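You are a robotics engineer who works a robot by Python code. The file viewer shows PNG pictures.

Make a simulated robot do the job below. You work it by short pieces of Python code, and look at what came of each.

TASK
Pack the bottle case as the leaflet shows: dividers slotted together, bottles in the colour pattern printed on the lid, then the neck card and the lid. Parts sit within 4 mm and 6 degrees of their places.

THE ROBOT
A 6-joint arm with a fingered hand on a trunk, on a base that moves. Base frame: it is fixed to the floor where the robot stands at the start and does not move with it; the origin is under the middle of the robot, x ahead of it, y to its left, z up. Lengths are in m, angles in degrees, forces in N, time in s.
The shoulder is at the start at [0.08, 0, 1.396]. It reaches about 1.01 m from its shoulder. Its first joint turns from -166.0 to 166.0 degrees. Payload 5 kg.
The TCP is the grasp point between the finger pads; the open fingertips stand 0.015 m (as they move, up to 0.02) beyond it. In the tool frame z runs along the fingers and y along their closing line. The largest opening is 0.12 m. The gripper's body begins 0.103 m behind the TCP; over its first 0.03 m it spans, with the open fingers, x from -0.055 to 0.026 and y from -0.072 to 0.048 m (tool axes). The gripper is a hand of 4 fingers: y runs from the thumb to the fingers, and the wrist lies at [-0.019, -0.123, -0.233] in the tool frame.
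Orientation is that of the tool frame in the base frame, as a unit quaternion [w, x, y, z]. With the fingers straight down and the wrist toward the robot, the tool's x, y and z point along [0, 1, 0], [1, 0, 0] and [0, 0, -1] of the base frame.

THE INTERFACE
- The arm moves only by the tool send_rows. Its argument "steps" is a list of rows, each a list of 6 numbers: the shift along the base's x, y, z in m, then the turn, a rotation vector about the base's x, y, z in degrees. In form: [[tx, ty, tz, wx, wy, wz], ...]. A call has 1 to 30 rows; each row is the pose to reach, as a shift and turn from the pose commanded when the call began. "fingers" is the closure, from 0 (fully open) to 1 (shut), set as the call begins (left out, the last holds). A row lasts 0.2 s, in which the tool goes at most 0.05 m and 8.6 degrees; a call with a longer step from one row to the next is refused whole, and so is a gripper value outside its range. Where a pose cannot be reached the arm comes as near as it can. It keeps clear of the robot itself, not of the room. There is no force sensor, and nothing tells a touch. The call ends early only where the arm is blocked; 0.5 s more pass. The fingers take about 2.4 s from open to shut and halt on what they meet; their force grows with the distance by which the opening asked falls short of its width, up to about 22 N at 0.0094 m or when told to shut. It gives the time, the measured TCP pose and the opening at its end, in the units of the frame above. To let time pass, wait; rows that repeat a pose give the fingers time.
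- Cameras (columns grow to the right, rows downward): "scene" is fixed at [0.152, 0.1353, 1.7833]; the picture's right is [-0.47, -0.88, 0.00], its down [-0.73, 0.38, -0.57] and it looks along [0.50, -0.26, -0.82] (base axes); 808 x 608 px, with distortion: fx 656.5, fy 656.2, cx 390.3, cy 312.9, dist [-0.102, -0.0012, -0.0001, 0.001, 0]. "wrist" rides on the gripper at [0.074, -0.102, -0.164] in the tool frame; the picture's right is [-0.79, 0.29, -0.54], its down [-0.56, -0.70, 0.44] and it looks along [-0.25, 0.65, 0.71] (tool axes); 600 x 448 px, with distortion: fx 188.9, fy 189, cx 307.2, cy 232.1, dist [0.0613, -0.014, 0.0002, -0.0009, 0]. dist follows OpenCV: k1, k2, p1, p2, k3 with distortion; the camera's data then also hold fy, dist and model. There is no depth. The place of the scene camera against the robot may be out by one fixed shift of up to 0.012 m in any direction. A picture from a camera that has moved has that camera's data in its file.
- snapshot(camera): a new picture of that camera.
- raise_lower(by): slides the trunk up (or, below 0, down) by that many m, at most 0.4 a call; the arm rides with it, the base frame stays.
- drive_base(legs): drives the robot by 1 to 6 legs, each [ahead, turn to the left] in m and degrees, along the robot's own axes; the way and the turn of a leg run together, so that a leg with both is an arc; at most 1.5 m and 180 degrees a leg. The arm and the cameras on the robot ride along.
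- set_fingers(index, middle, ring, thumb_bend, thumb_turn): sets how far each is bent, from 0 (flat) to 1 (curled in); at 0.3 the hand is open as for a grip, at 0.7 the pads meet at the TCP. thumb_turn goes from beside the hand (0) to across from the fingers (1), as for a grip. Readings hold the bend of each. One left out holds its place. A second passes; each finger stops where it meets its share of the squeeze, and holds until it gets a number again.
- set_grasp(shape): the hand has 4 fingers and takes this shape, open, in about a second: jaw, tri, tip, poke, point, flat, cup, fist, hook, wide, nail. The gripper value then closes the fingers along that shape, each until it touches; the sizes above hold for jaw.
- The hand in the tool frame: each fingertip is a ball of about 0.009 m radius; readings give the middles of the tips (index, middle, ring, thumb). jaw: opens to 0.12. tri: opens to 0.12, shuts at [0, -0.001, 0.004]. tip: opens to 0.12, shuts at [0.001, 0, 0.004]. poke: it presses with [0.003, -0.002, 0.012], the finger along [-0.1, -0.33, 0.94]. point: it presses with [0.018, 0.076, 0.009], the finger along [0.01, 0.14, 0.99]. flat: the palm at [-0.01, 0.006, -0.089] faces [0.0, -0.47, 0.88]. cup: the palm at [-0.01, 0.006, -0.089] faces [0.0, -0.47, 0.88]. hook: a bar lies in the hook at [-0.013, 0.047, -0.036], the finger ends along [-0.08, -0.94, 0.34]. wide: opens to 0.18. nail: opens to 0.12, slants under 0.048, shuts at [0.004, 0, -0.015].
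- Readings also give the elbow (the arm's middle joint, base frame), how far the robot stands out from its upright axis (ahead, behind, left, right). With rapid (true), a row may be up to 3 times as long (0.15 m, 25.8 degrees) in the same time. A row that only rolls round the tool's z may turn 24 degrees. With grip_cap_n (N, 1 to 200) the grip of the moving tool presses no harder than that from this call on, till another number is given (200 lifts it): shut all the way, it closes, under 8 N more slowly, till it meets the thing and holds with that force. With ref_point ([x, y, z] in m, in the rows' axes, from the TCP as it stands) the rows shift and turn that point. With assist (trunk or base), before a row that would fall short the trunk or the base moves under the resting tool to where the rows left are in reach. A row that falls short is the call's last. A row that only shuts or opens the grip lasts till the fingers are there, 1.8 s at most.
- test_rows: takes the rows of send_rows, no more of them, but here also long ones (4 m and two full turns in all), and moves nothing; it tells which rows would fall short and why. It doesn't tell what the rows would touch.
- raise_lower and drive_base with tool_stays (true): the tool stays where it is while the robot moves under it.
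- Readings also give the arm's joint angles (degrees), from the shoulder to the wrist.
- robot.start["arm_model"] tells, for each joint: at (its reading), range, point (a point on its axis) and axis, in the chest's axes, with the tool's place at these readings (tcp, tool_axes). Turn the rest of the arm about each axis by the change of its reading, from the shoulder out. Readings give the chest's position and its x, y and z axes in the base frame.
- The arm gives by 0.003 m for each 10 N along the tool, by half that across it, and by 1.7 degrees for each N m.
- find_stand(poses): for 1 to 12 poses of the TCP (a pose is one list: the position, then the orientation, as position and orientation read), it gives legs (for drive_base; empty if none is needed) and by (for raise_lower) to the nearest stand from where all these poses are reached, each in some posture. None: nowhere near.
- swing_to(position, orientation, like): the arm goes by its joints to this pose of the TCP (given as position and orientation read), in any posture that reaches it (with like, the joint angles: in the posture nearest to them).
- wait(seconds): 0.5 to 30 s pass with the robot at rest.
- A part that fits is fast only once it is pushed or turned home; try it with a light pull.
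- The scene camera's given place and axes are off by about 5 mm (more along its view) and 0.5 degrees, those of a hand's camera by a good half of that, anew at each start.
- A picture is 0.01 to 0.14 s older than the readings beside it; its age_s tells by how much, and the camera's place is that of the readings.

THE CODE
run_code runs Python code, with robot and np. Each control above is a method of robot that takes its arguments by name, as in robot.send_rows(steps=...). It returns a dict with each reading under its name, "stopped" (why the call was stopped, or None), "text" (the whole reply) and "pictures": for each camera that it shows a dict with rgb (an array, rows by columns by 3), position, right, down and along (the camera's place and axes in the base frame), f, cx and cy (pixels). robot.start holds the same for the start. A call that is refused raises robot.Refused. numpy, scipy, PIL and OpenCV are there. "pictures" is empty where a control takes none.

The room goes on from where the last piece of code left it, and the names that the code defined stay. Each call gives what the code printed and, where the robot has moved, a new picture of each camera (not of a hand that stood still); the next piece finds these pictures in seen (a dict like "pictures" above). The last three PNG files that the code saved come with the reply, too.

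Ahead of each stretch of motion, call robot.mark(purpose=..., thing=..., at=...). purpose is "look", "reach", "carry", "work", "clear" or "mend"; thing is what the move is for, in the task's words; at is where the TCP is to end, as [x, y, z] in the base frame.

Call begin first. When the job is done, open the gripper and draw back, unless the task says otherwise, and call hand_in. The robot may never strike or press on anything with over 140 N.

Request:
begin()

```text
The code runs in /workdir/runs/start0.
t: 0.0
position: [0.5071, -0.314, 1.0366]
orientation: [-0.001, 0.707, 0.707, 0.001]
opening: 0.1194
shape: jaw
bend: [0.3, 0.3, 0.3, 0.3, 0.97]
fingertips: [[0.0082, 0.0679, 0.0042], [-0.0139, 0.0694, 0.0045], [-0.0367, 0.0694, 0.0002], [0.0004, -0.0695, 0.0021]]
joint angles: [47.7, 23.5, 0.0, 115.4, 28.2, -109.6, -31.1]
elbow: [0.2145, -0.1459, 1.0365]
trunk travel left (down, up): [-0.675, 0.165]
robot x, y, heading: [-0.0007, -0.0011, 0.2]
stands out: [0.598, 0.296, 0.338, 0.387]
chest position: [0.0009, -0.0009, 1.3958]
chest axes: [[1.0, 0.0, -0.0001], [0.0, 1.0, 0.0001], [0.0001, -0.0001, 1.0]]
at 0 s; pictures: scene, wrist
```

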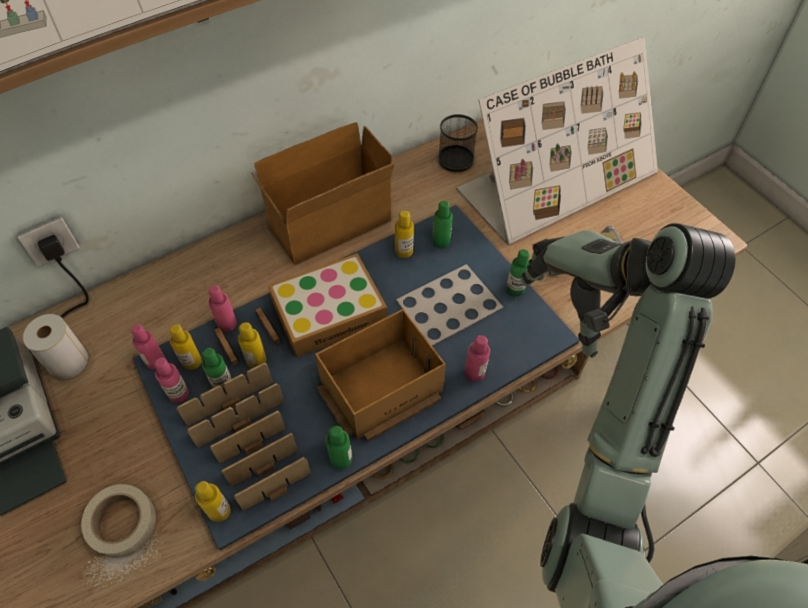

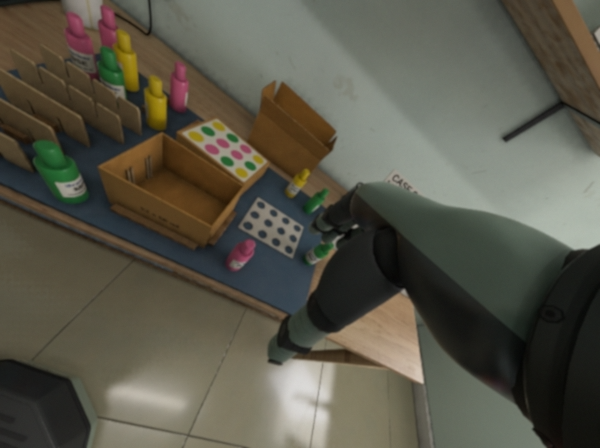

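```python
import cv2, json
from PIL import Image
s=robot.start
for k,v in s.items():
    if k!='pictures': print(k, v)
for c,p in s['pictures'].items():
    print(c, {k:(v if k!='rgb' else v.shape) for k,v in p.items()})
img=s['pictures']['scene']['rgb']
def crop(img,x0,y0,x1,y1,sc,name):
    c=img[y0:y1,x0:x1]
    c=cv2.resize(c,None,fx=sc,fy=sc,interpolation=cv2.INTER_CUBIC)
    Image.fromarray(c).save(name)
crop(img,470,30,680,250,5,'a.png')
crop(img,120,270,340,540,4,'b.png')
crop(img,260,190,540,480,4,'c.png')
```

```text
stopped None
text t: 0.0
position: [0.5071, -0.314, 1.0366]
orientation: [-0.001, 0.707, 0.707, 0.001]
opening: 0.1194
shape: jaw
bend: [0.3, 0.3, 0.3, 0.3, 0.97]
fingertips: [[0.0082, 0.0679, 0.0042], [-0.0139, 0.0694, 0.0045], [-0.0367, 0.0694, 0.0002], [0.0004, -0.0695, 0.0021]]
joint angles: [47.7, 23.5, 0.0, 115.4, 28.2, -109.6, -31.1]
elbow: [0.2145, -0.1459, 1.0365]
trunk travel left (down, up): [-0.675, 0.165]
robot x, y, heading: [-0.0007, -0.0011, 0.2]
stands out: [0.598, 0.296, 0.338, 0.387]
chest position: [0.0009, -0.0009, 1.3958]
chest axes: [[1.0, 0.0, -0.0001], [0.0, 1.0, 0.0001], [0.0001, -0.0001, 1.0]]
t 0.0
position [0.5071, -0.314, 1.0366]
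orientation [-0.001, 0.707, 0.707, 0.001]
opening 0.1194
shape jaw
bend [0.3, 0.3, 0.3, 0.3, 0.97]
fingertips [[0.0082, 0.0679, 0.0042], [-0.0139, 0.0694, 0.0045], [-0.0367, 0.0694, 0.0002], [0.0004, -0.0695, 0.0021]]
joint angles [47.7, 23.5, 0.0, 115.4, 28.2, -109.6, -31.1]
elbow [0.2145, -0.1459, 1.0365]
trunk travel left (down, up) [-0.675, 0.165]
robot x, y, heading [-0.0007, -0.0011, 0.2]
stands out [0.598, 0.296, 0.338, 0.387]
chest position [0.0009, -0.0009, 1.3958]
chest axes [[1.0, 0.0, -0.0001], [0.0, 1.0, 0.0001], [0.0001, -0.0001, 1.0]]
arm_model {'at': [47.7, 23.55, 0.0, 115.36, 28.19, -109.62, -31.08], 'range': [[-164.0, 164.0], [-66.0, 124.0], [0.0, 0.0], [2.0, 147.0], [-164.0, 164.0], [-115.0, 115.0], [-172.0, 172.0]], 'point': [[0.0799, 0.0002, 0.1051], [0.0799, 0.0002, 0.0001], [0.1127, -0.0359, -0.1119], [0.2133, -0.1464, -0.3577], [0.281, -0.2209, -0.3011], [0.3832, -0.3332, -0.1269], [0.4253, -0.3332, -0.1828]], 'axis': [[0.0001, -0.0001, -1.0], [-0.7397, -0.673, 0.0], [0.0, 0.0, 0.0], [-0.7397, -0.673, 0.0], [0.4423, -0.4861, 0.7537], [-0.4123, -0.8565, -0.3104], [0.6018, -0.0002, -0.7987]], 'slides': [False, False, False, False, False, False, False], 'tcp': [0.5061, -0.3138, -0.3599], 'tool_axes': [[0.0, 1.0, -0.0003], [1.0, 0.0, -0.0001], [-0.0001, -0.0003, -1.0]]}
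scene {'position': array([0.152 , 0.1353, 1.7833]), 'right': array([-0.4658, -0.8849,  0.    ]), 'down': array([-0.7287,  0.3836, -0.5674]), 'along': array([ 0.502 , -0.2643, -0.8235]), 'f': 656.5, 'cx': 390.3, 'cy': 312.9, 'fy': 656.2, 'dist': array([-1.02e-01, -1.20e-03, -1.00e-04,  1.00e-03,  0.00e+00]), 'model': 'radial', 'age_s': 0.09, 'rgb': (608, 808, 3)}
wrist {'position': array([ 0.4037, -0.2407,  1.1991]), 'right': array([ 0.2888, -0.7891,  0.5422]), 'down': array([-0.7009, -0.56  , -0.4418]), 'along': array([ 0.6522, -0.2524, -0.7148]), 'f': 188.9, 'cx': 307.2, 'cy': 232.1, 'fy': 189.0, 'dist': array([ 0.0613, -0.014 ,  0.0002, -0.0009,  0.    ]), 'model': 'radial', 'age_s': 0.048, 'rgb': (448, 600, 3)}
at 0 s; pictures: a.png, b.png, c.png
```

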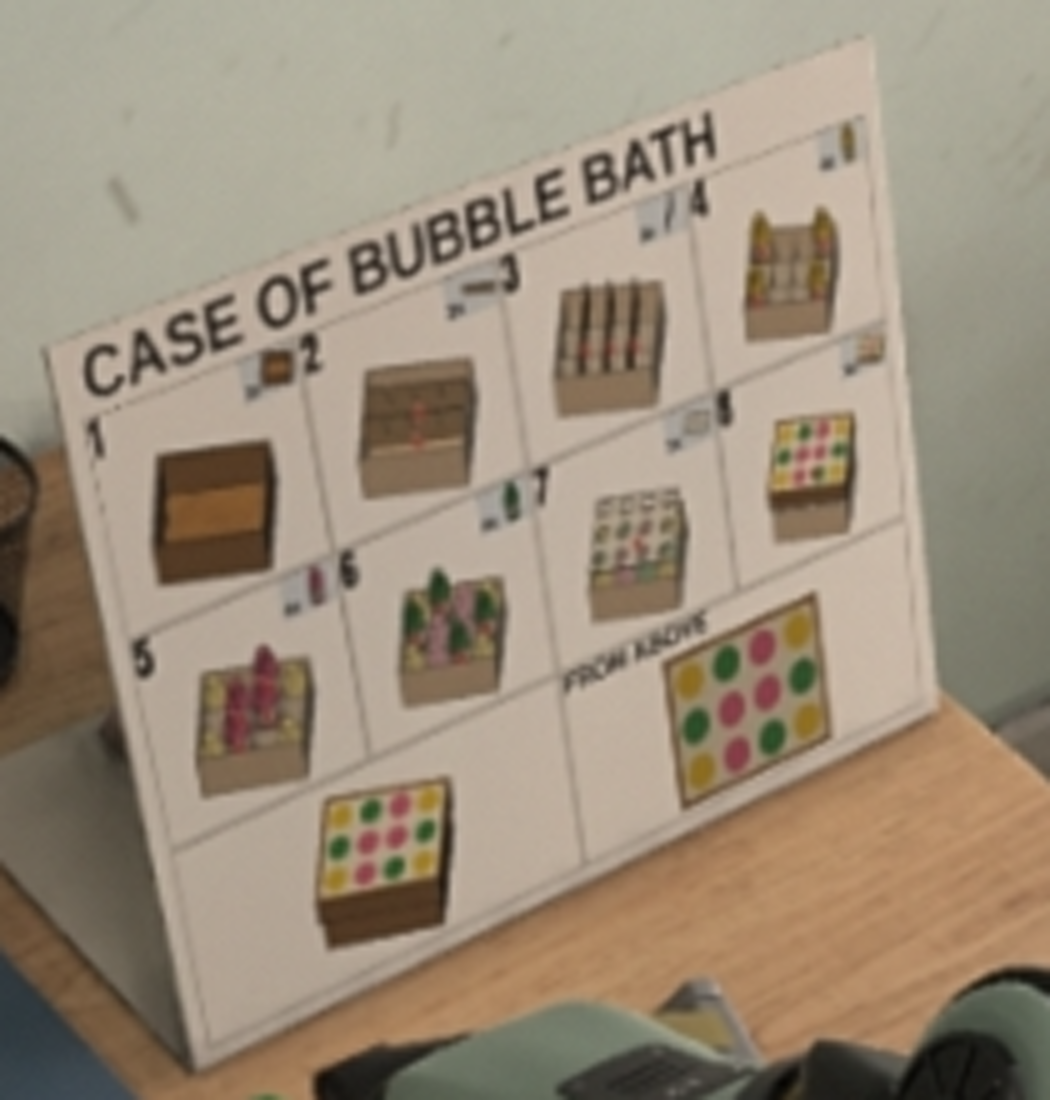

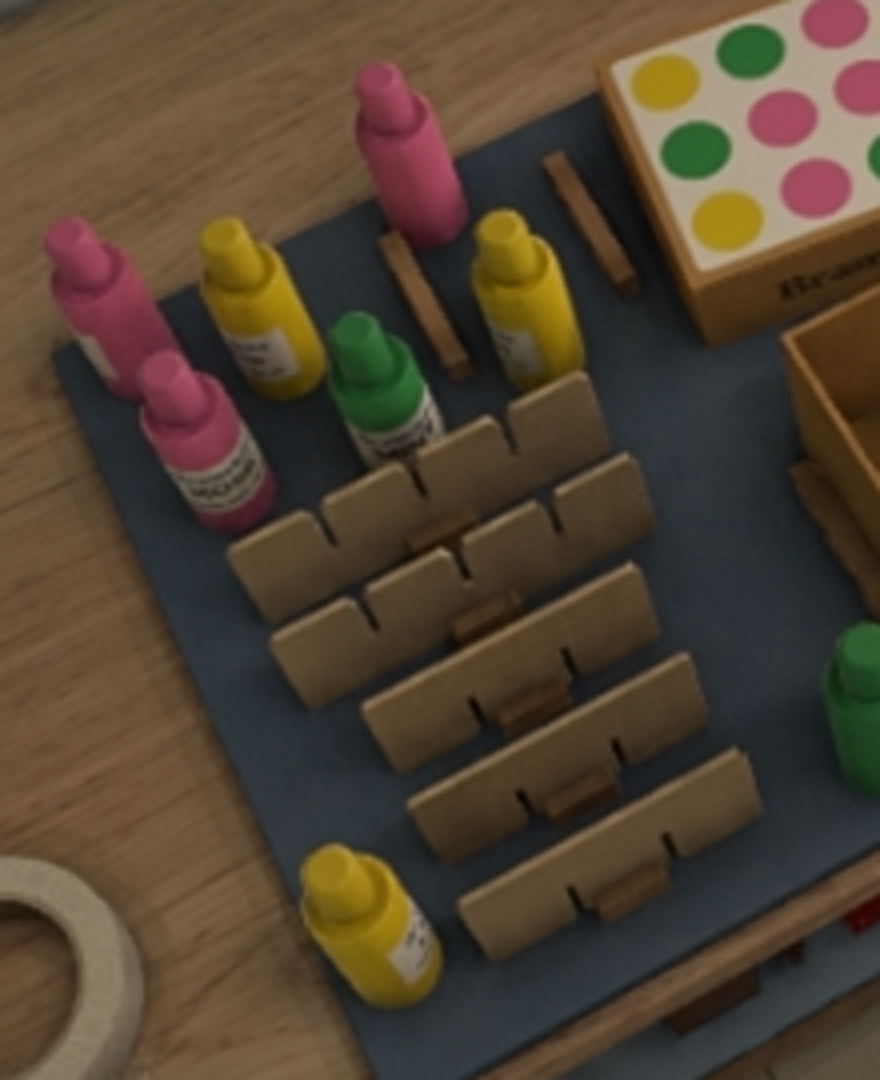

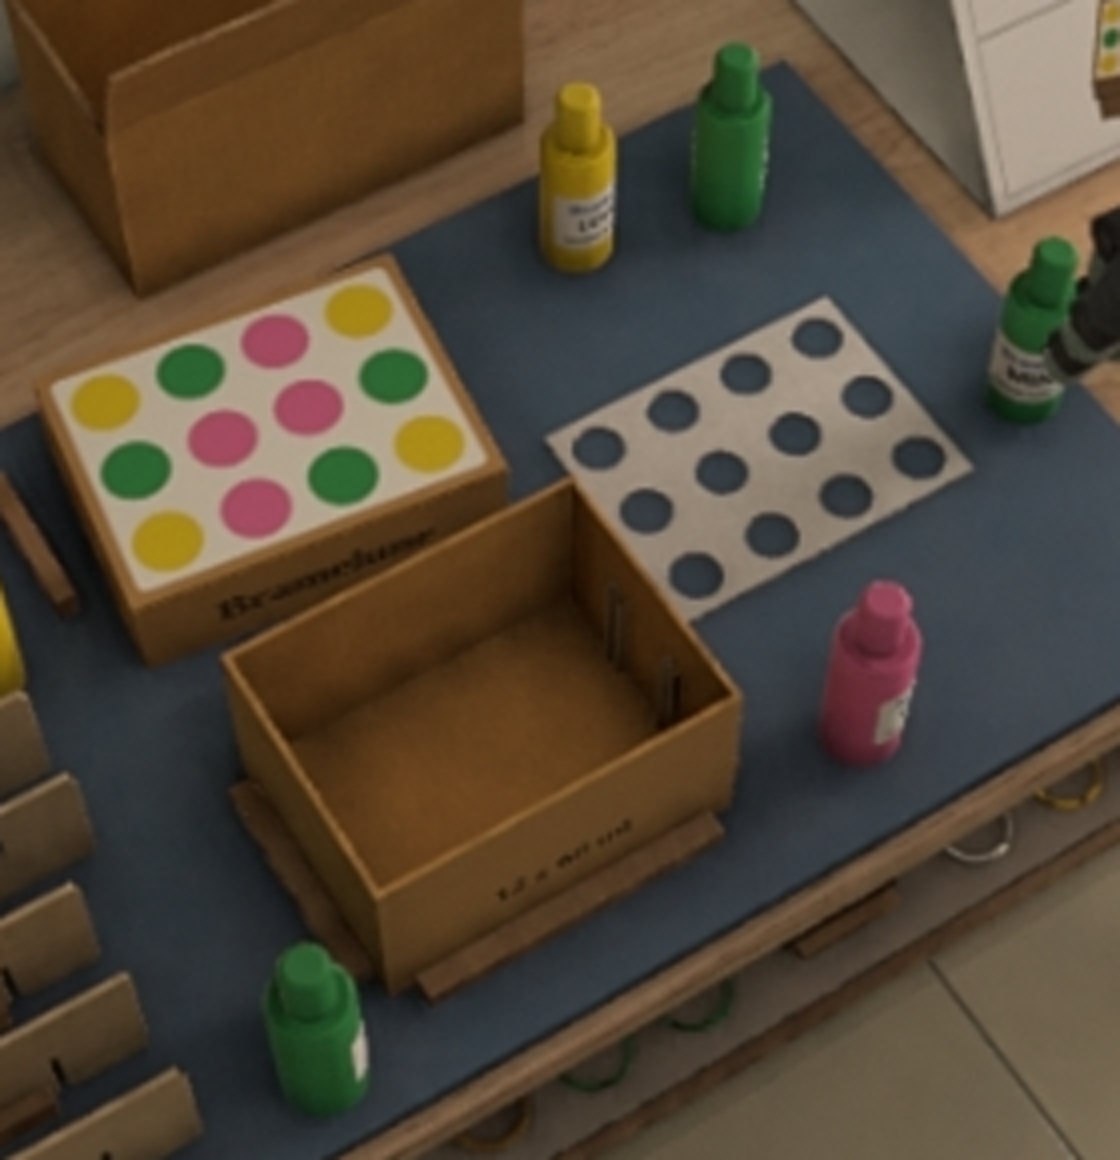

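```python
from scipy.spatial.transform import Rotation as Rot
from scipy.optimize import least_squares
np.set_printoptions(precision=4,suppress=True,linewidth=160)
def Kof(p): return np.array([[p['f'],0,p['cx']],[0,p['fy'],p['cy']],[0,0,1.]])
def Rof(p):
    R=np.array([p['right'],p['down'],p['along']]);u,_,vt=np.linalg.svd(R);return u@vt
def proj(p,X):
    X=np.atleast_2d(np.array(X,float));Xc=(X-p['position'])@Rof(p).T
    return cv2.projectPoints(Xc,np.zeros(3),np.zeros(3),Kof(p),np.array(p['dist'],float))[0].reshape(-1,2)
def ray(p,uv):
    uv=np.array(uv,float).reshape(-1,1,2)
    n=cv2.undistortPointsIter(uv,Kof(p),np.array(p['dist'],float),None,None,(3,100,1e-9)).reshape(-1,2)
    d=np.c_[n,np.ones(len(n))]@Rof(p)
    return d/np.linalg.norm(d,axis=1,keepdims=True)
def onz(p,uv,z):
    d=ray(p,uv);t=(z-p['position'][2])/d[:,2]
    return p['position']+d*t[:,None]
def tri(obs):
    A=np.zeros((3,3));b=np.zeros(3)
    for p,uv in obs:
        d=ray(p,uv)[0];M=np.eye(3)-np.outer(d,d);A+=M;b+=M@p['position']
    X=np.linalg.solve(A,b)
    return X,[ (proj(p,X)[0]-np.array(uv)).round(1) for p,uv in obs]
def gcrop(img,x0,y0,x1,y1,sc,name,step=10,pts=None,lines=None,gain=1.0,grid=True):
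    c=img[y0:y1,x0:x1].astype(np.float32)
    c=cv2.resize(c,None,fx=sc,fy=sc,interpolation=cv2.INTER_CUBIC)
    c=np.clip(255*(np.clip(c,0,255)/255)**(1/gain),0,255).astype(np.uint8).copy()
    T=lambda u,v:(int(round((u-x0+.5)*sc-.5)),int(round((v-y0+.5)*sc-.5)))
    if grid:
      for x in range((x0//step+1)*step,x1,step):
        X=T(x,0)[0];cv2.line(c,(X,0),(X,8),(255,255,255),1);cv2.putText(c,str(x),(X-12,20),0,0.38,(255,255,255),1)
        for y in range((y0//step+1)*step,y1,step):
            cv2.circle(c,T(x,y),1,(0,255,255),-1)
      for y in range((y0//step+1)*step,y1,step):
        Y=T(0,y)[1];cv2.line(c,(0,Y),(8,Y),(255,255,255),1);cv2.putText(c,str(y),(10,Y+4),0,0.38,(255,255,255),1)
    if pts is not None:
        for u,v in pts:
            cv2.drawMarker(c,T(u,v),(255,0,0),cv2.MARKER_CROSS,9,1)
    if lines is not None:
        for L in lines:
            for a,b in zip(L[:-1],L[1:]): cv2.line(c,T(*a),T(*b),(0,255,0),1,cv2.LINE_AA)
    Image.fromarray(c).save(name)
S0=s['pictures']['scene'];W0=s['pictures']['wrist']
crop(img,490,50,650,150,8,'a.png')
crop(img,495,100,655,225,8,'b.png')
gcrop(W0['rgb'],0,0,350,290,4,'c.png',step=20,gain=1.3)
```

```text
at 0 s; pictures: a.png, b.png, c.png
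```

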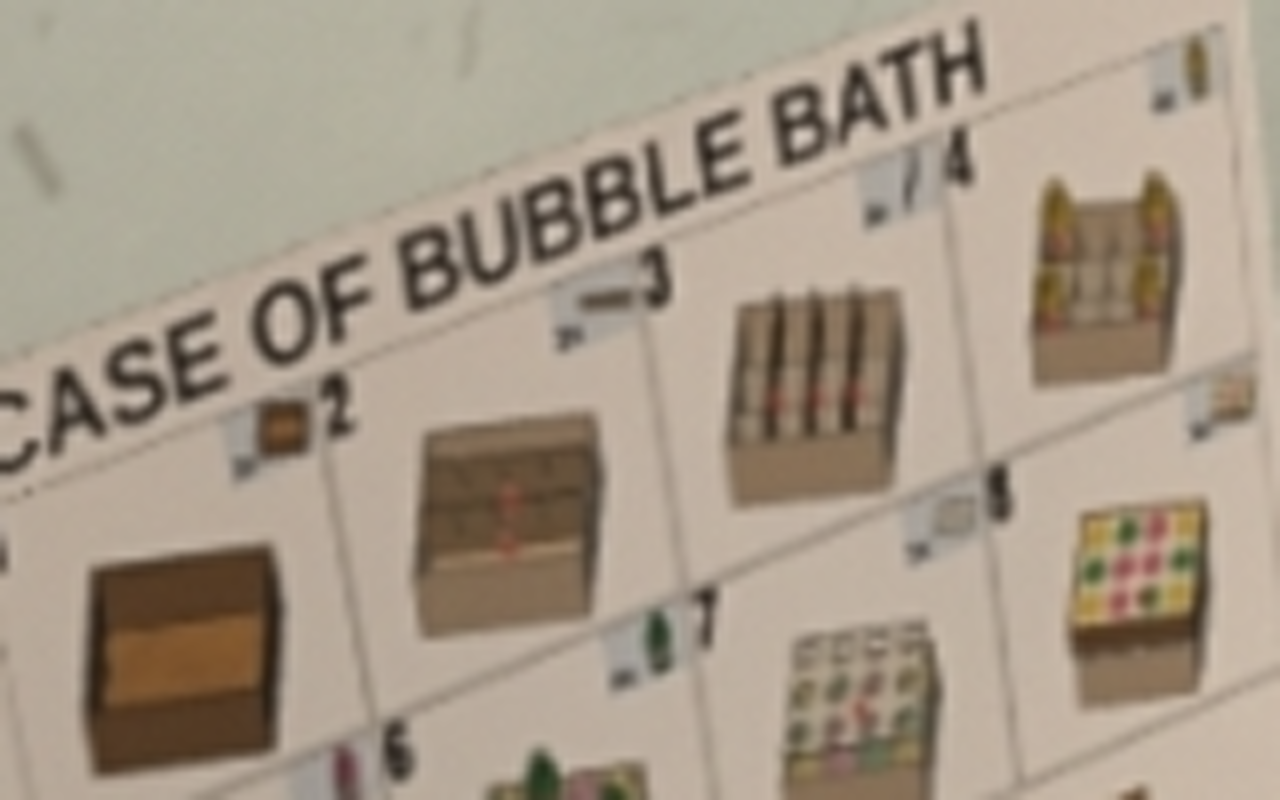

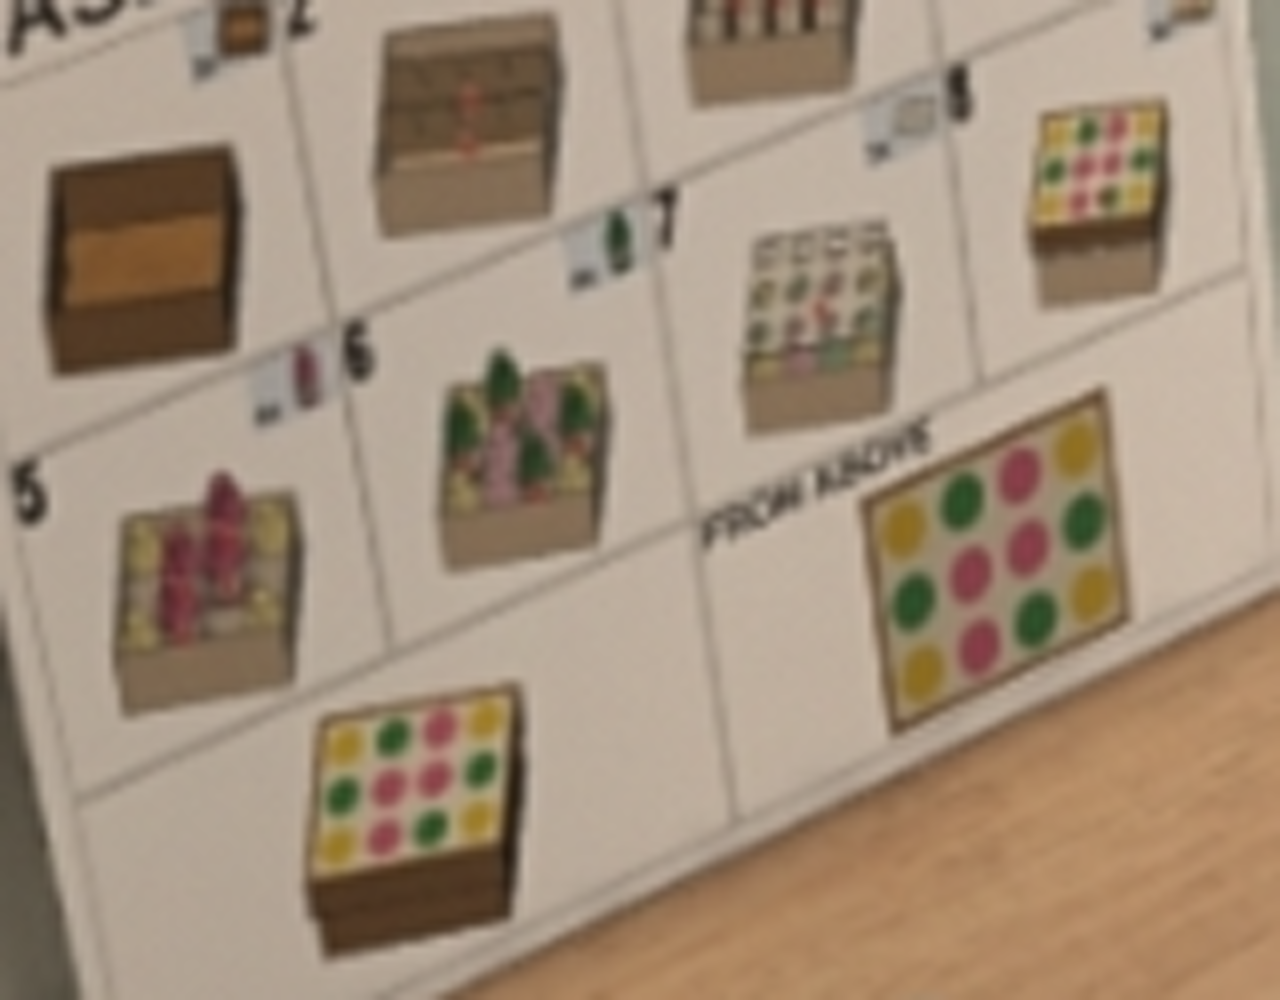

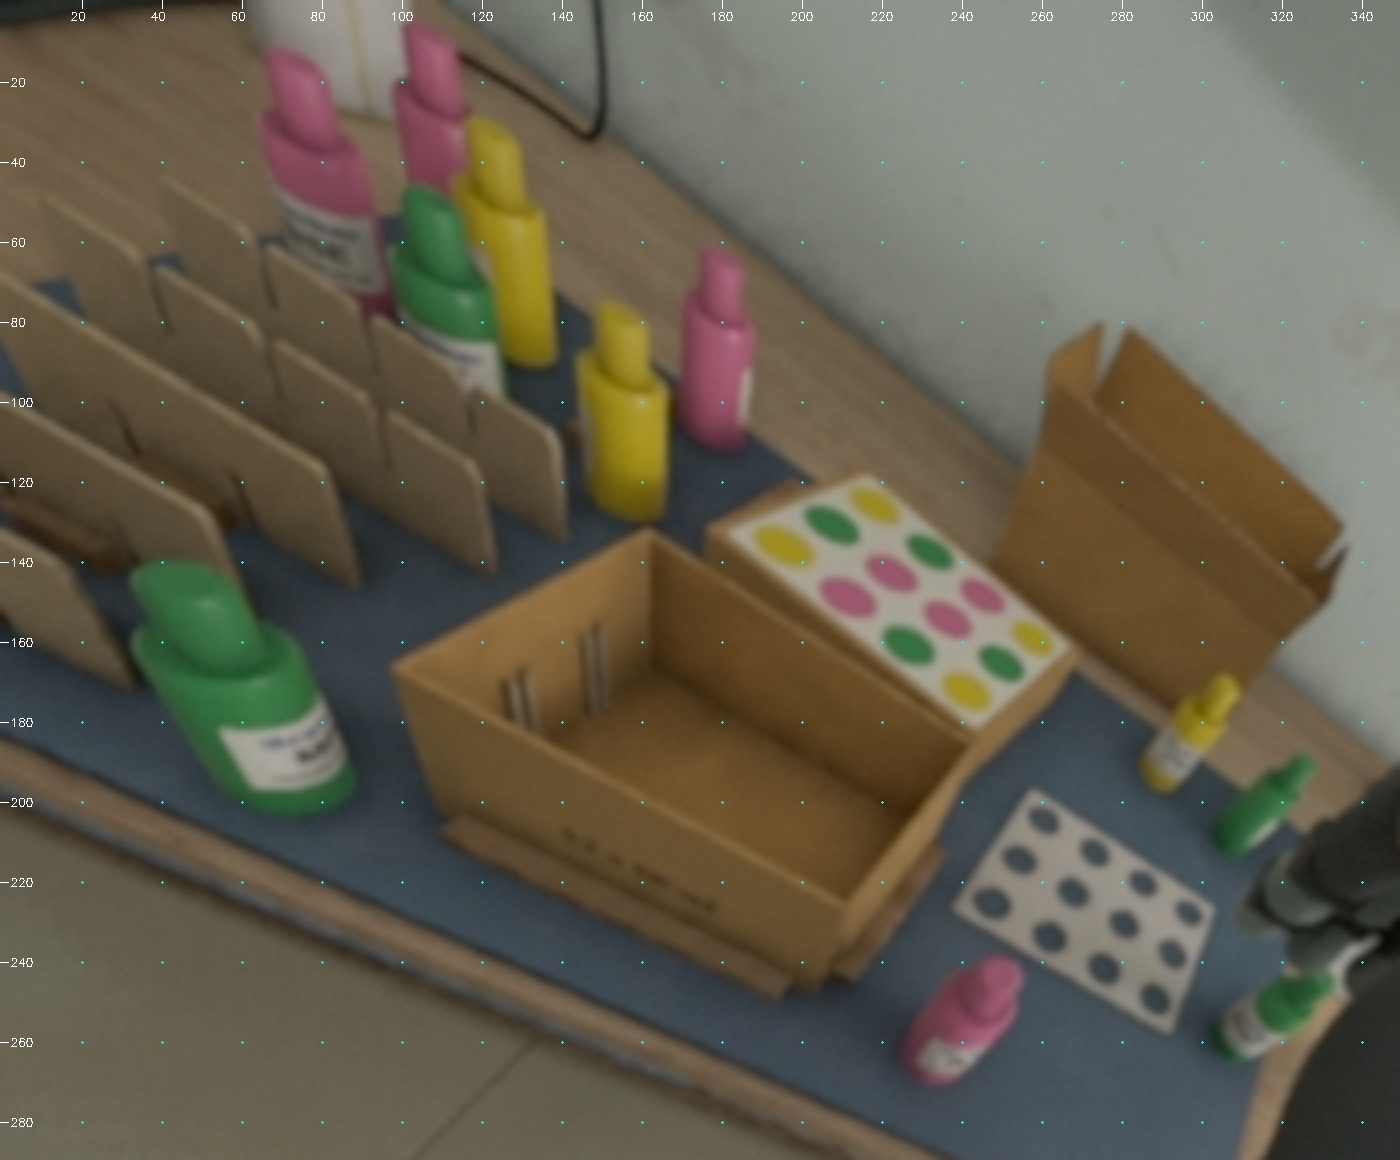

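```python
def blob(img,uv,r=9,up=4):
    u,v=uv;x0=int(u-r);y0=int(v-r)
    c=img[y0:y0+2*r+1,x0:x0+2*r+1].astype(np.float32)
    c=cv2.resize(c,None,fx=up,fy=up,interpolation=cv2.INTER_CUBIC)
    cu,cv_=int((u-x0+.5)*up),int((v-y0+.5)*up)
    col=c[cv_-2:cv_+3,cu-2:cu+3].reshape(-1,3).mean(0)
    d=np.linalg.norm(c-col,axis=2)
    thr=np.percentile(d,70)*0.5
    n,l,st,ce=cv2.connectedComponentsWithStats((d<thr).astype(np.uint8))
    k=l[cv_,cu]
    return np.array([x0+(ce[k][0]+.5)/up-.5,y0+(ce[k][1]+.5)/up-.5])
cS=lambda x,y:(260+(x+.5)/4-.5,190+(y+.5)/4-.5)
cW=lambda x,y:((x+.5)/4-.5,(y+.5)/4-.5)
lidS=[cS(*a) for a in [(104,402),(190,371),(274,340),(357,311),(135,469),(222,438),(308,407),(392,376),(167,540),(255,507),(343,475),(429,443)]]
lidW=[cW(*a) for a in [(875,506),(930,551),(983,596),(1031,637),(832,525),(891,573),(947,619),(1001,664),(783,546),(847,597),(909,645),(966,691)]]
cardS=[cS(*a) for a in [(598,448),(672,410),(746,373),(817,337),(646,511),(721,472),(795,433),(867,396),(696,575),(772,534),(846,496),(918,457)]]
cardW=[cW(*a) for a in [(1043,820),(1094,852),(1142,883),(1188,913),(1019,860),(1073,892),(1124,923),(1172,954),(991,903),(1049,937),(1103,968),(1155,999)]]
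lidS=np.array([blob(S0['rgb'],a,12) for a in lidS]);lidW=np.array([blob(W0['rgb'],a,9) for a in lidW])
cardS=np.array([blob(S0['rgb'],a,9) for a in cardS]);cardW=np.array([blob(W0['rgb'],a,6) for a in cardW])
for a,b in list(zip(lidS,lidW))+list(zip(cardS,cardW)):
    print(a,b,*tri([(S0,a),(W0,b)]))
for a,b in [((224,658),(652,530)),((571,480),(975,742)),((741,694),(843,913)),((381,896),(392,666))]:
    print(*tri([(S0,cS(*a)),(W0,cW(*b))]))
gcrop(S0['rgb'],305,295,455,445,8,'a.png',gain=1.4)
gcrop(S0['rgb'],165,350,325,520,7,'b.png',gain=1.4)
```

```text
[285.7969 290.1974] [218.3301 125.8985] [ 0.8681 -0.0271  0.8276] [array([ 0. , -0.4]), array([-0.2,  0.1])]
[307.1854 282.4746] [232.1054 137.5842] [ 0.866  -0.0686  0.8273] [array([ 0. , -0.2]), array([-0.1,  0.1])]
[328.2791 274.865 ] [245.235  148.5421] [ 0.8635 -0.11    0.8277] [array([ 0. , -0.1]), array([-0.1,  0. ])]
[349.1646 267.3369] [257.7743 159.0724] [ 0.8609 -0.1515  0.828 ] [array([-0. ,  0.1]), array([ 0., -0.])]
[293.4629 307.19  ] [207.5646 130.7903] [ 0.8266 -0.0247  0.8276] [array([ 0. , -0.3]), array([-0.2,  0.1])]
[315.215  299.2271] [222.4168 142.9091] [ 0.8242 -0.0661  0.8278] [array([ 0. , -0.2]), array([-0.2,  0.1])]
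[336.6329 291.3805] [236.4598 154.429 ] [ 0.8217 -0.1075  0.828 ] [array([ 0. , -0.1]), array([-0.1,  0. ])]
[357.8537 283.6355] [249.8695 165.4196] [ 0.819  -0.149   0.8284] [array([-0. ,  0.1]), array([ 0., -0.])]
[301.4394 324.9021] [195.5161 136.1701] [ 0.7851 -0.0222  0.8278] [array([-0. , -0.4]), array([-0.3,  0.1])]
[323.5423 316.631 ] [211.5255 148.8899] [ 0.7826 -0.0637  0.8281] [array([ 0. , -0.3]), array([-0.2,  0.1])]
[345.2863 308.5406] [226.6993 160.9975] [ 0.7802 -0.105   0.8281] [array([ 0. , -0.1]), array([-0.1,  0. ])]
[366.8439 300.5213] [241.1325 172.4473] [ 0.7774 -0.1465  0.8287] [array([ 0., -0.]), array([-0.,  0.])]
[409.2584 301.7087] [260.5582 204.6145] [ 0.768  -0.2291  0.7817] [array([-0. ,  0.3]), array([ 0.2, -0.1])]
[427.8724 292.3464] [273.2625 212.6863] [ 0.7702 -0.2703  0.7823] [array([-0.1,  0.4]), array([ 0.3, -0.1])]
[446.0342 283.0615] [285.3438 220.4122] [ 0.7731 -0.3118  0.782 ] [array([-0.1,  0.6]), array([ 0.4, -0.1])]
[463.8924 274.0773] [296.7955 227.8634] [ 0.7761 -0.3535  0.7812] [array([-0.2,  0.7]), array([ 0.5, -0.1])]
[421.2092 317.3778] [254.3885 214.5113] [ 0.7263 -0.2314  0.7822] [array([0. , 0.3]), array([ 0.2, -0.1])]
[440.0402 307.6857] [267.893  222.7597] [ 0.7283 -0.2726  0.7831] [array([-0. ,  0.4]), array([ 0.2, -0.1])]
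[458.4439 298.1669] [280.5822 230.7064] [ 0.7306 -0.3139  0.7832] [array([-0.1,  0.6]), array([ 0.4, -0.2])]
[476.5201 288.8276] [292.6726 238.2381] [ 0.7328 -0.355   0.7835] [array([-0.2,  0.8]), array([ 0.5, -0.2])]
[433.6185 333.4705] [247.4832 225.3532] [ 0.6842 -0.2335  0.7839] [array([0. , 0.2]), array([ 0.1, -0.1])]
[452.6062 323.3987] [262.0465 233.9223] [ 0.687  -0.2752  0.7836] [array([0. , 0.4]), array([ 0.2, -0.1])]
[471.0519 313.5466] [275.6282 241.7453] [ 0.6889 -0.3158  0.7852] [array([-0. ,  0.5]), array([ 0.3, -0.2])]
[489.2925 303.8963] [288.4812 249.2938] [ 0.69   -0.3561  0.7875] [array([-0.1,  0.6]), array([ 0.4, -0.2])]
[ 0.6964 -0.0137  0.8692] [array([-0.2, -1.4]), array([-1.2,  0.6])]
[ 0.7045 -0.1787  0.8727] [array([ 0. , -0.5]), array([-0.4,  0.2])]
[ 0.5784 -0.1882  0.8736] [array([0.2, 0.6]), array([ 0.4, -0.4])]
[ 0.5689 -0.0223  0.8722] [array([-0.4, -0.9]), array([-1. ,  0.7])]
at 0 s; pictures: a.png, b.png
```

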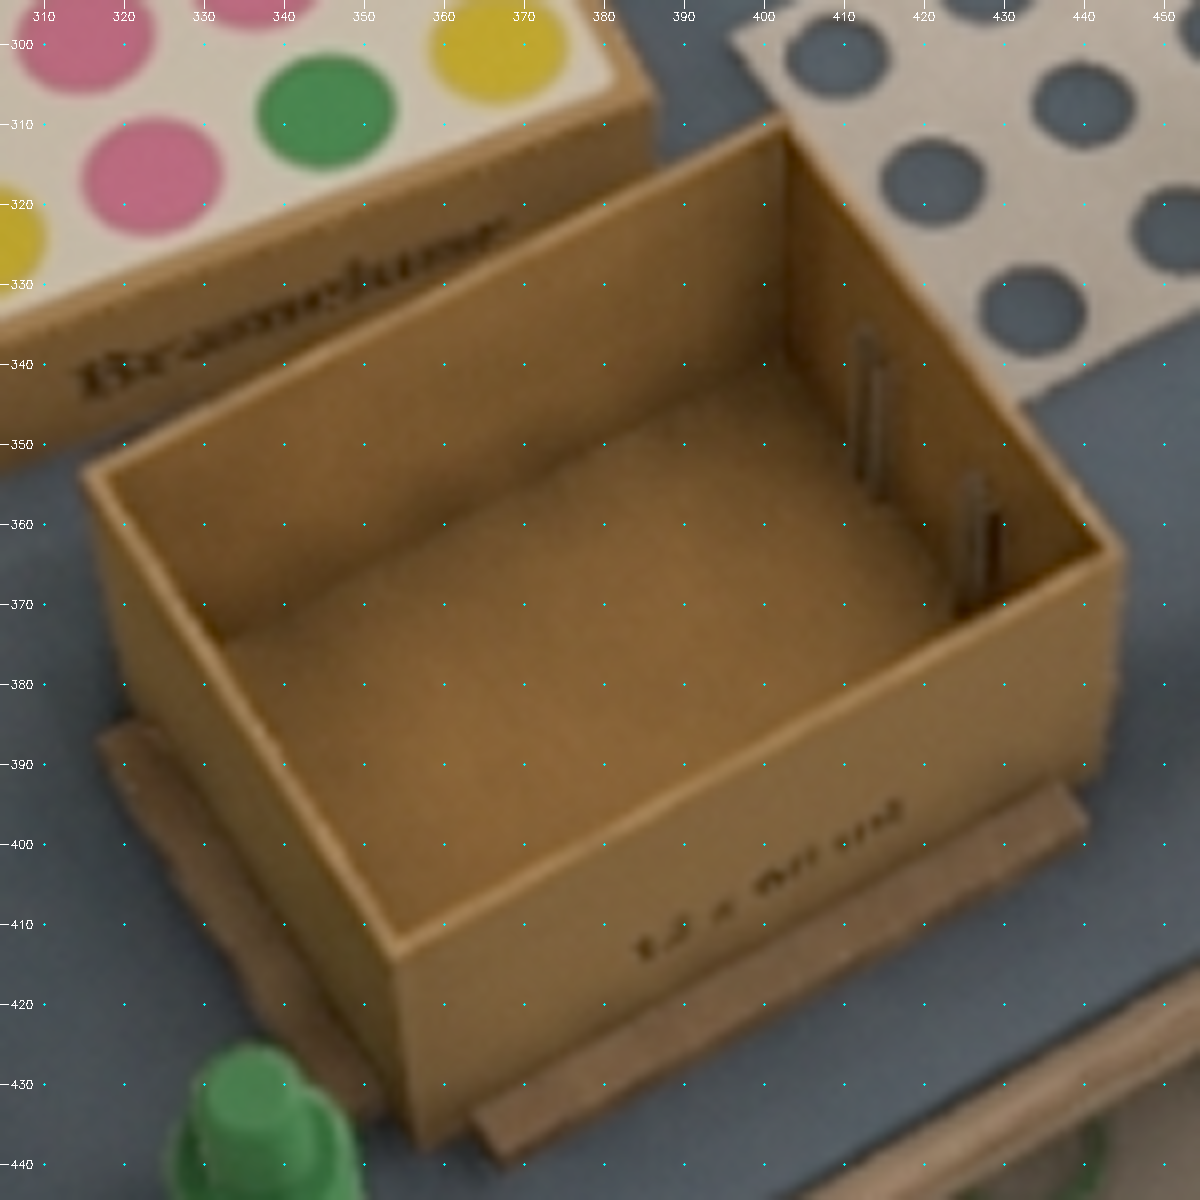

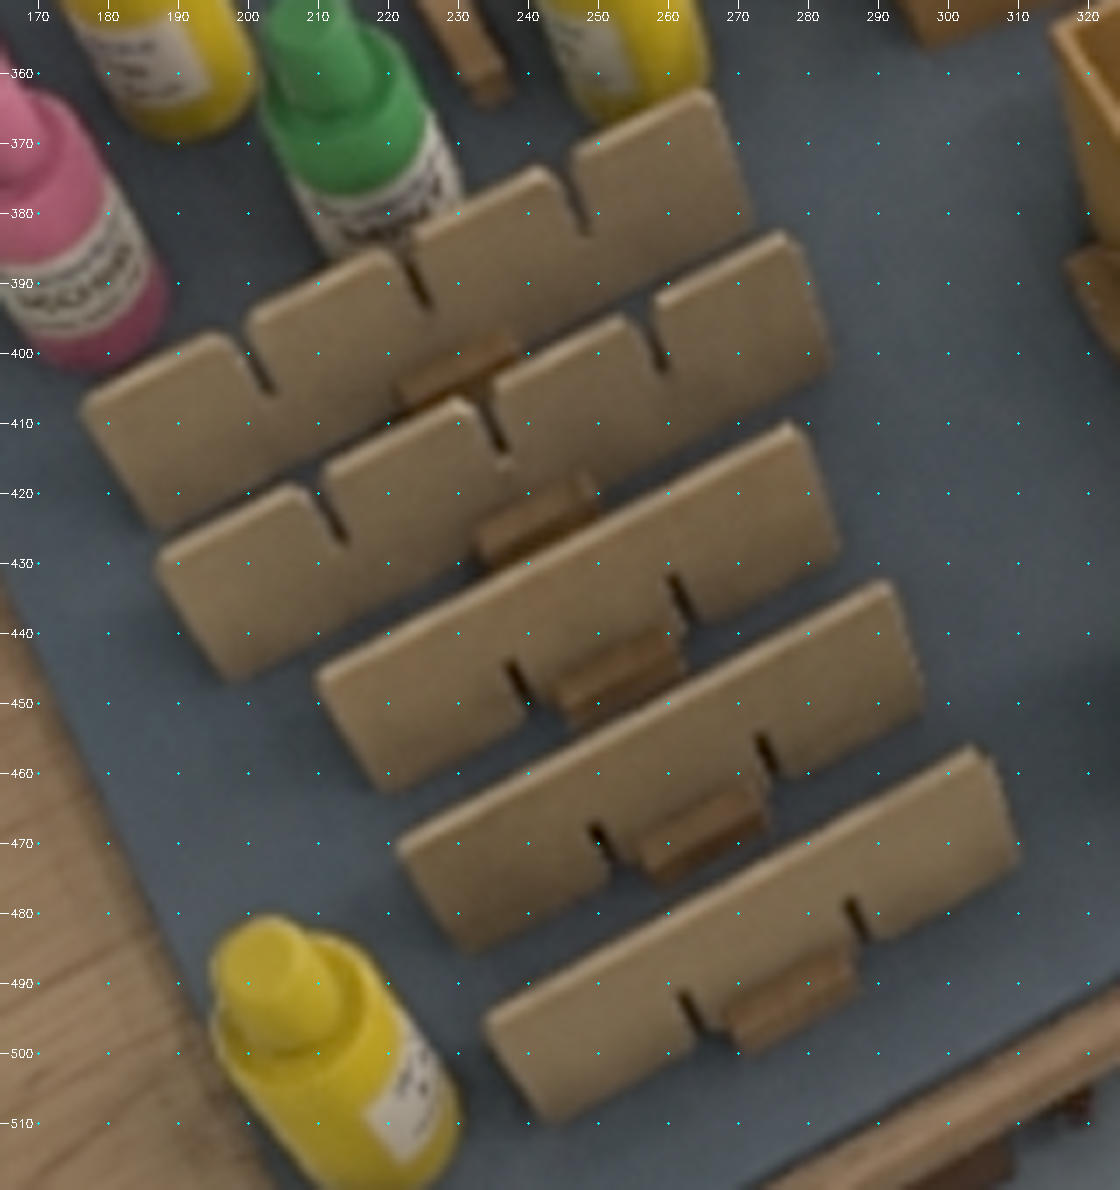

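```python
def height(p,top,bot,z0):
    B=onz(p,bot,z0)[0]
    r=least_squares(lambda h:proj(p,B+[0,0,h[0]])[0]-top,[0.05])
    return B,r.x[0],r.fun
zm=0.782
print('box',height(S0,(354.3,413.8),(357.3,438.5),zm),height(S0,(445,363.2),(442,391.2),zm))
for z in (0.845,0.85,0.855,0.86,0.87):
    P=onz(S0,[(316.2,354),(402.3,309.5),(444.2,363),(354.3,413.2)],z)
    print(z,P.mean(0),[np.linalg.norm(P[i]-P[(i+1)%4]).round(4) for i in range(4)],[np.degrees(np.arctan2(*(P[i]-P[(i+1)%4])[[1,0]])).round(1) for i in range(4)])
print('div',height(S0,(186.5,431),(197.5,447.5),zm),height(S0,(233.7,496),(243.5,510.5),zm))
for nm,a,b in [('L1',(175.8,407.5),(265.8,361.8)),('L2',(186.8,430),(277.3,382.3)),('S1',(209.8,446.5),(278.2,410)),('S2',(221.2,470.5),(291,432.5)),('S3',(233.8,495.3),(304,456.3))]:
    P=onz(S0,[a,b],zm+0.05);print(nm,P.mean(0),np.linalg.norm(P[0]-P[1]),np.degrees(np.arctan2(*(P[0]-P[1])[[1,0]])))
print('lid',height(S0,(294.3,340),(297.5,356.5),zm))
gcrop(S0['rgb'],120,275,290,415,7,'a.png',gain=1.4)
gcrop(S0['rgb'],380,190,550,390,6,'b.png',gain=1.4)
gcrop(W0['rgb'],90,110,310,280,6,'c.png',gain=1.4)
```

```text
box (array([ 0.5659, -0.0213,  0.782 ]), np.float64(0.09281090107858382), array([ 0.415 , -0.0432])) (array([ 0.5768, -0.1885,  0.782 ]), np.float64(0.09500178493330828), array([0.908, 0.127]))
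0.845 [ 0.6507 -0.1074  0.845 ] [np.float64(0.1704), np.float64(0.1274), np.float64(0.1719), np.float64(0.1275)] [np.float64(94.3), np.float64(4.5), np.float64(-85.7), np.float64(-176.2)]
0.85 [ 0.6481 -0.1061  0.85  ] [np.float64(0.1695), np.float64(0.1267), np.float64(0.171), np.float64(0.1268)] [np.float64(94.3), np.float64(4.5), np.float64(-85.7), np.float64(-176.2)]
0.855 [ 0.6454 -0.1048  0.855 ] [np.float64(0.1686), np.float64(0.126), np.float64(0.1701), np.float64(0.1262)] [np.float64(94.3), np.float64(4.5), np.float64(-85.7), np.float64(-176.2)]
0.86 [ 0.6428 -0.1035  0.86  ] [np.float64(0.1677), np.float64(0.1253), np.float64(0.1692), np.float64(0.1255)] [np.float64(94.3), np.float64(4.5), np.float64(-85.7), np.float64(-176.2)]
0.87 [ 0.6375 -0.1009  0.87  ] [np.float64(0.1659), np.float64(0.124), np.float64(0.1674), np.float64(0.1241)] [np.float64(94.3), np.float64(4.5), np.float64(-85.7), np.float64(-176.2)]
div (array([0.6723, 0.2196, 0.782 ]), np.float64(0.06633280106804469), array([ 0.5564, -0.3441])) (array([0.5387, 0.1896, 0.782 ]), np.float64(0.07002130240391213), array([ 0.7347, -0.4446]))
L1 [0.7351 0.1432 0.832 ] 0.16336283360110473 94.20452448492975
L2 [0.6892 0.1402 0.832 ] 0.16215696363786247 94.64226259534331
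S1 [0.6436 0.1374 0.832 ] 0.12030105806547768 94.3772966940016
S2 [0.598  0.1348 0.832 ] 0.12072681786259695 94.30827638185644
S3 [0.5522 0.132  0.832 ] 0.1194058557253215 94.22859964130849
lid (array([0.756 , 0.0036, 0.782 ]), np.float64(0.054586483588558166), array([-0.5432,  0.1239]))
at 0 s; pictures: a.png, b.png, c.png
```

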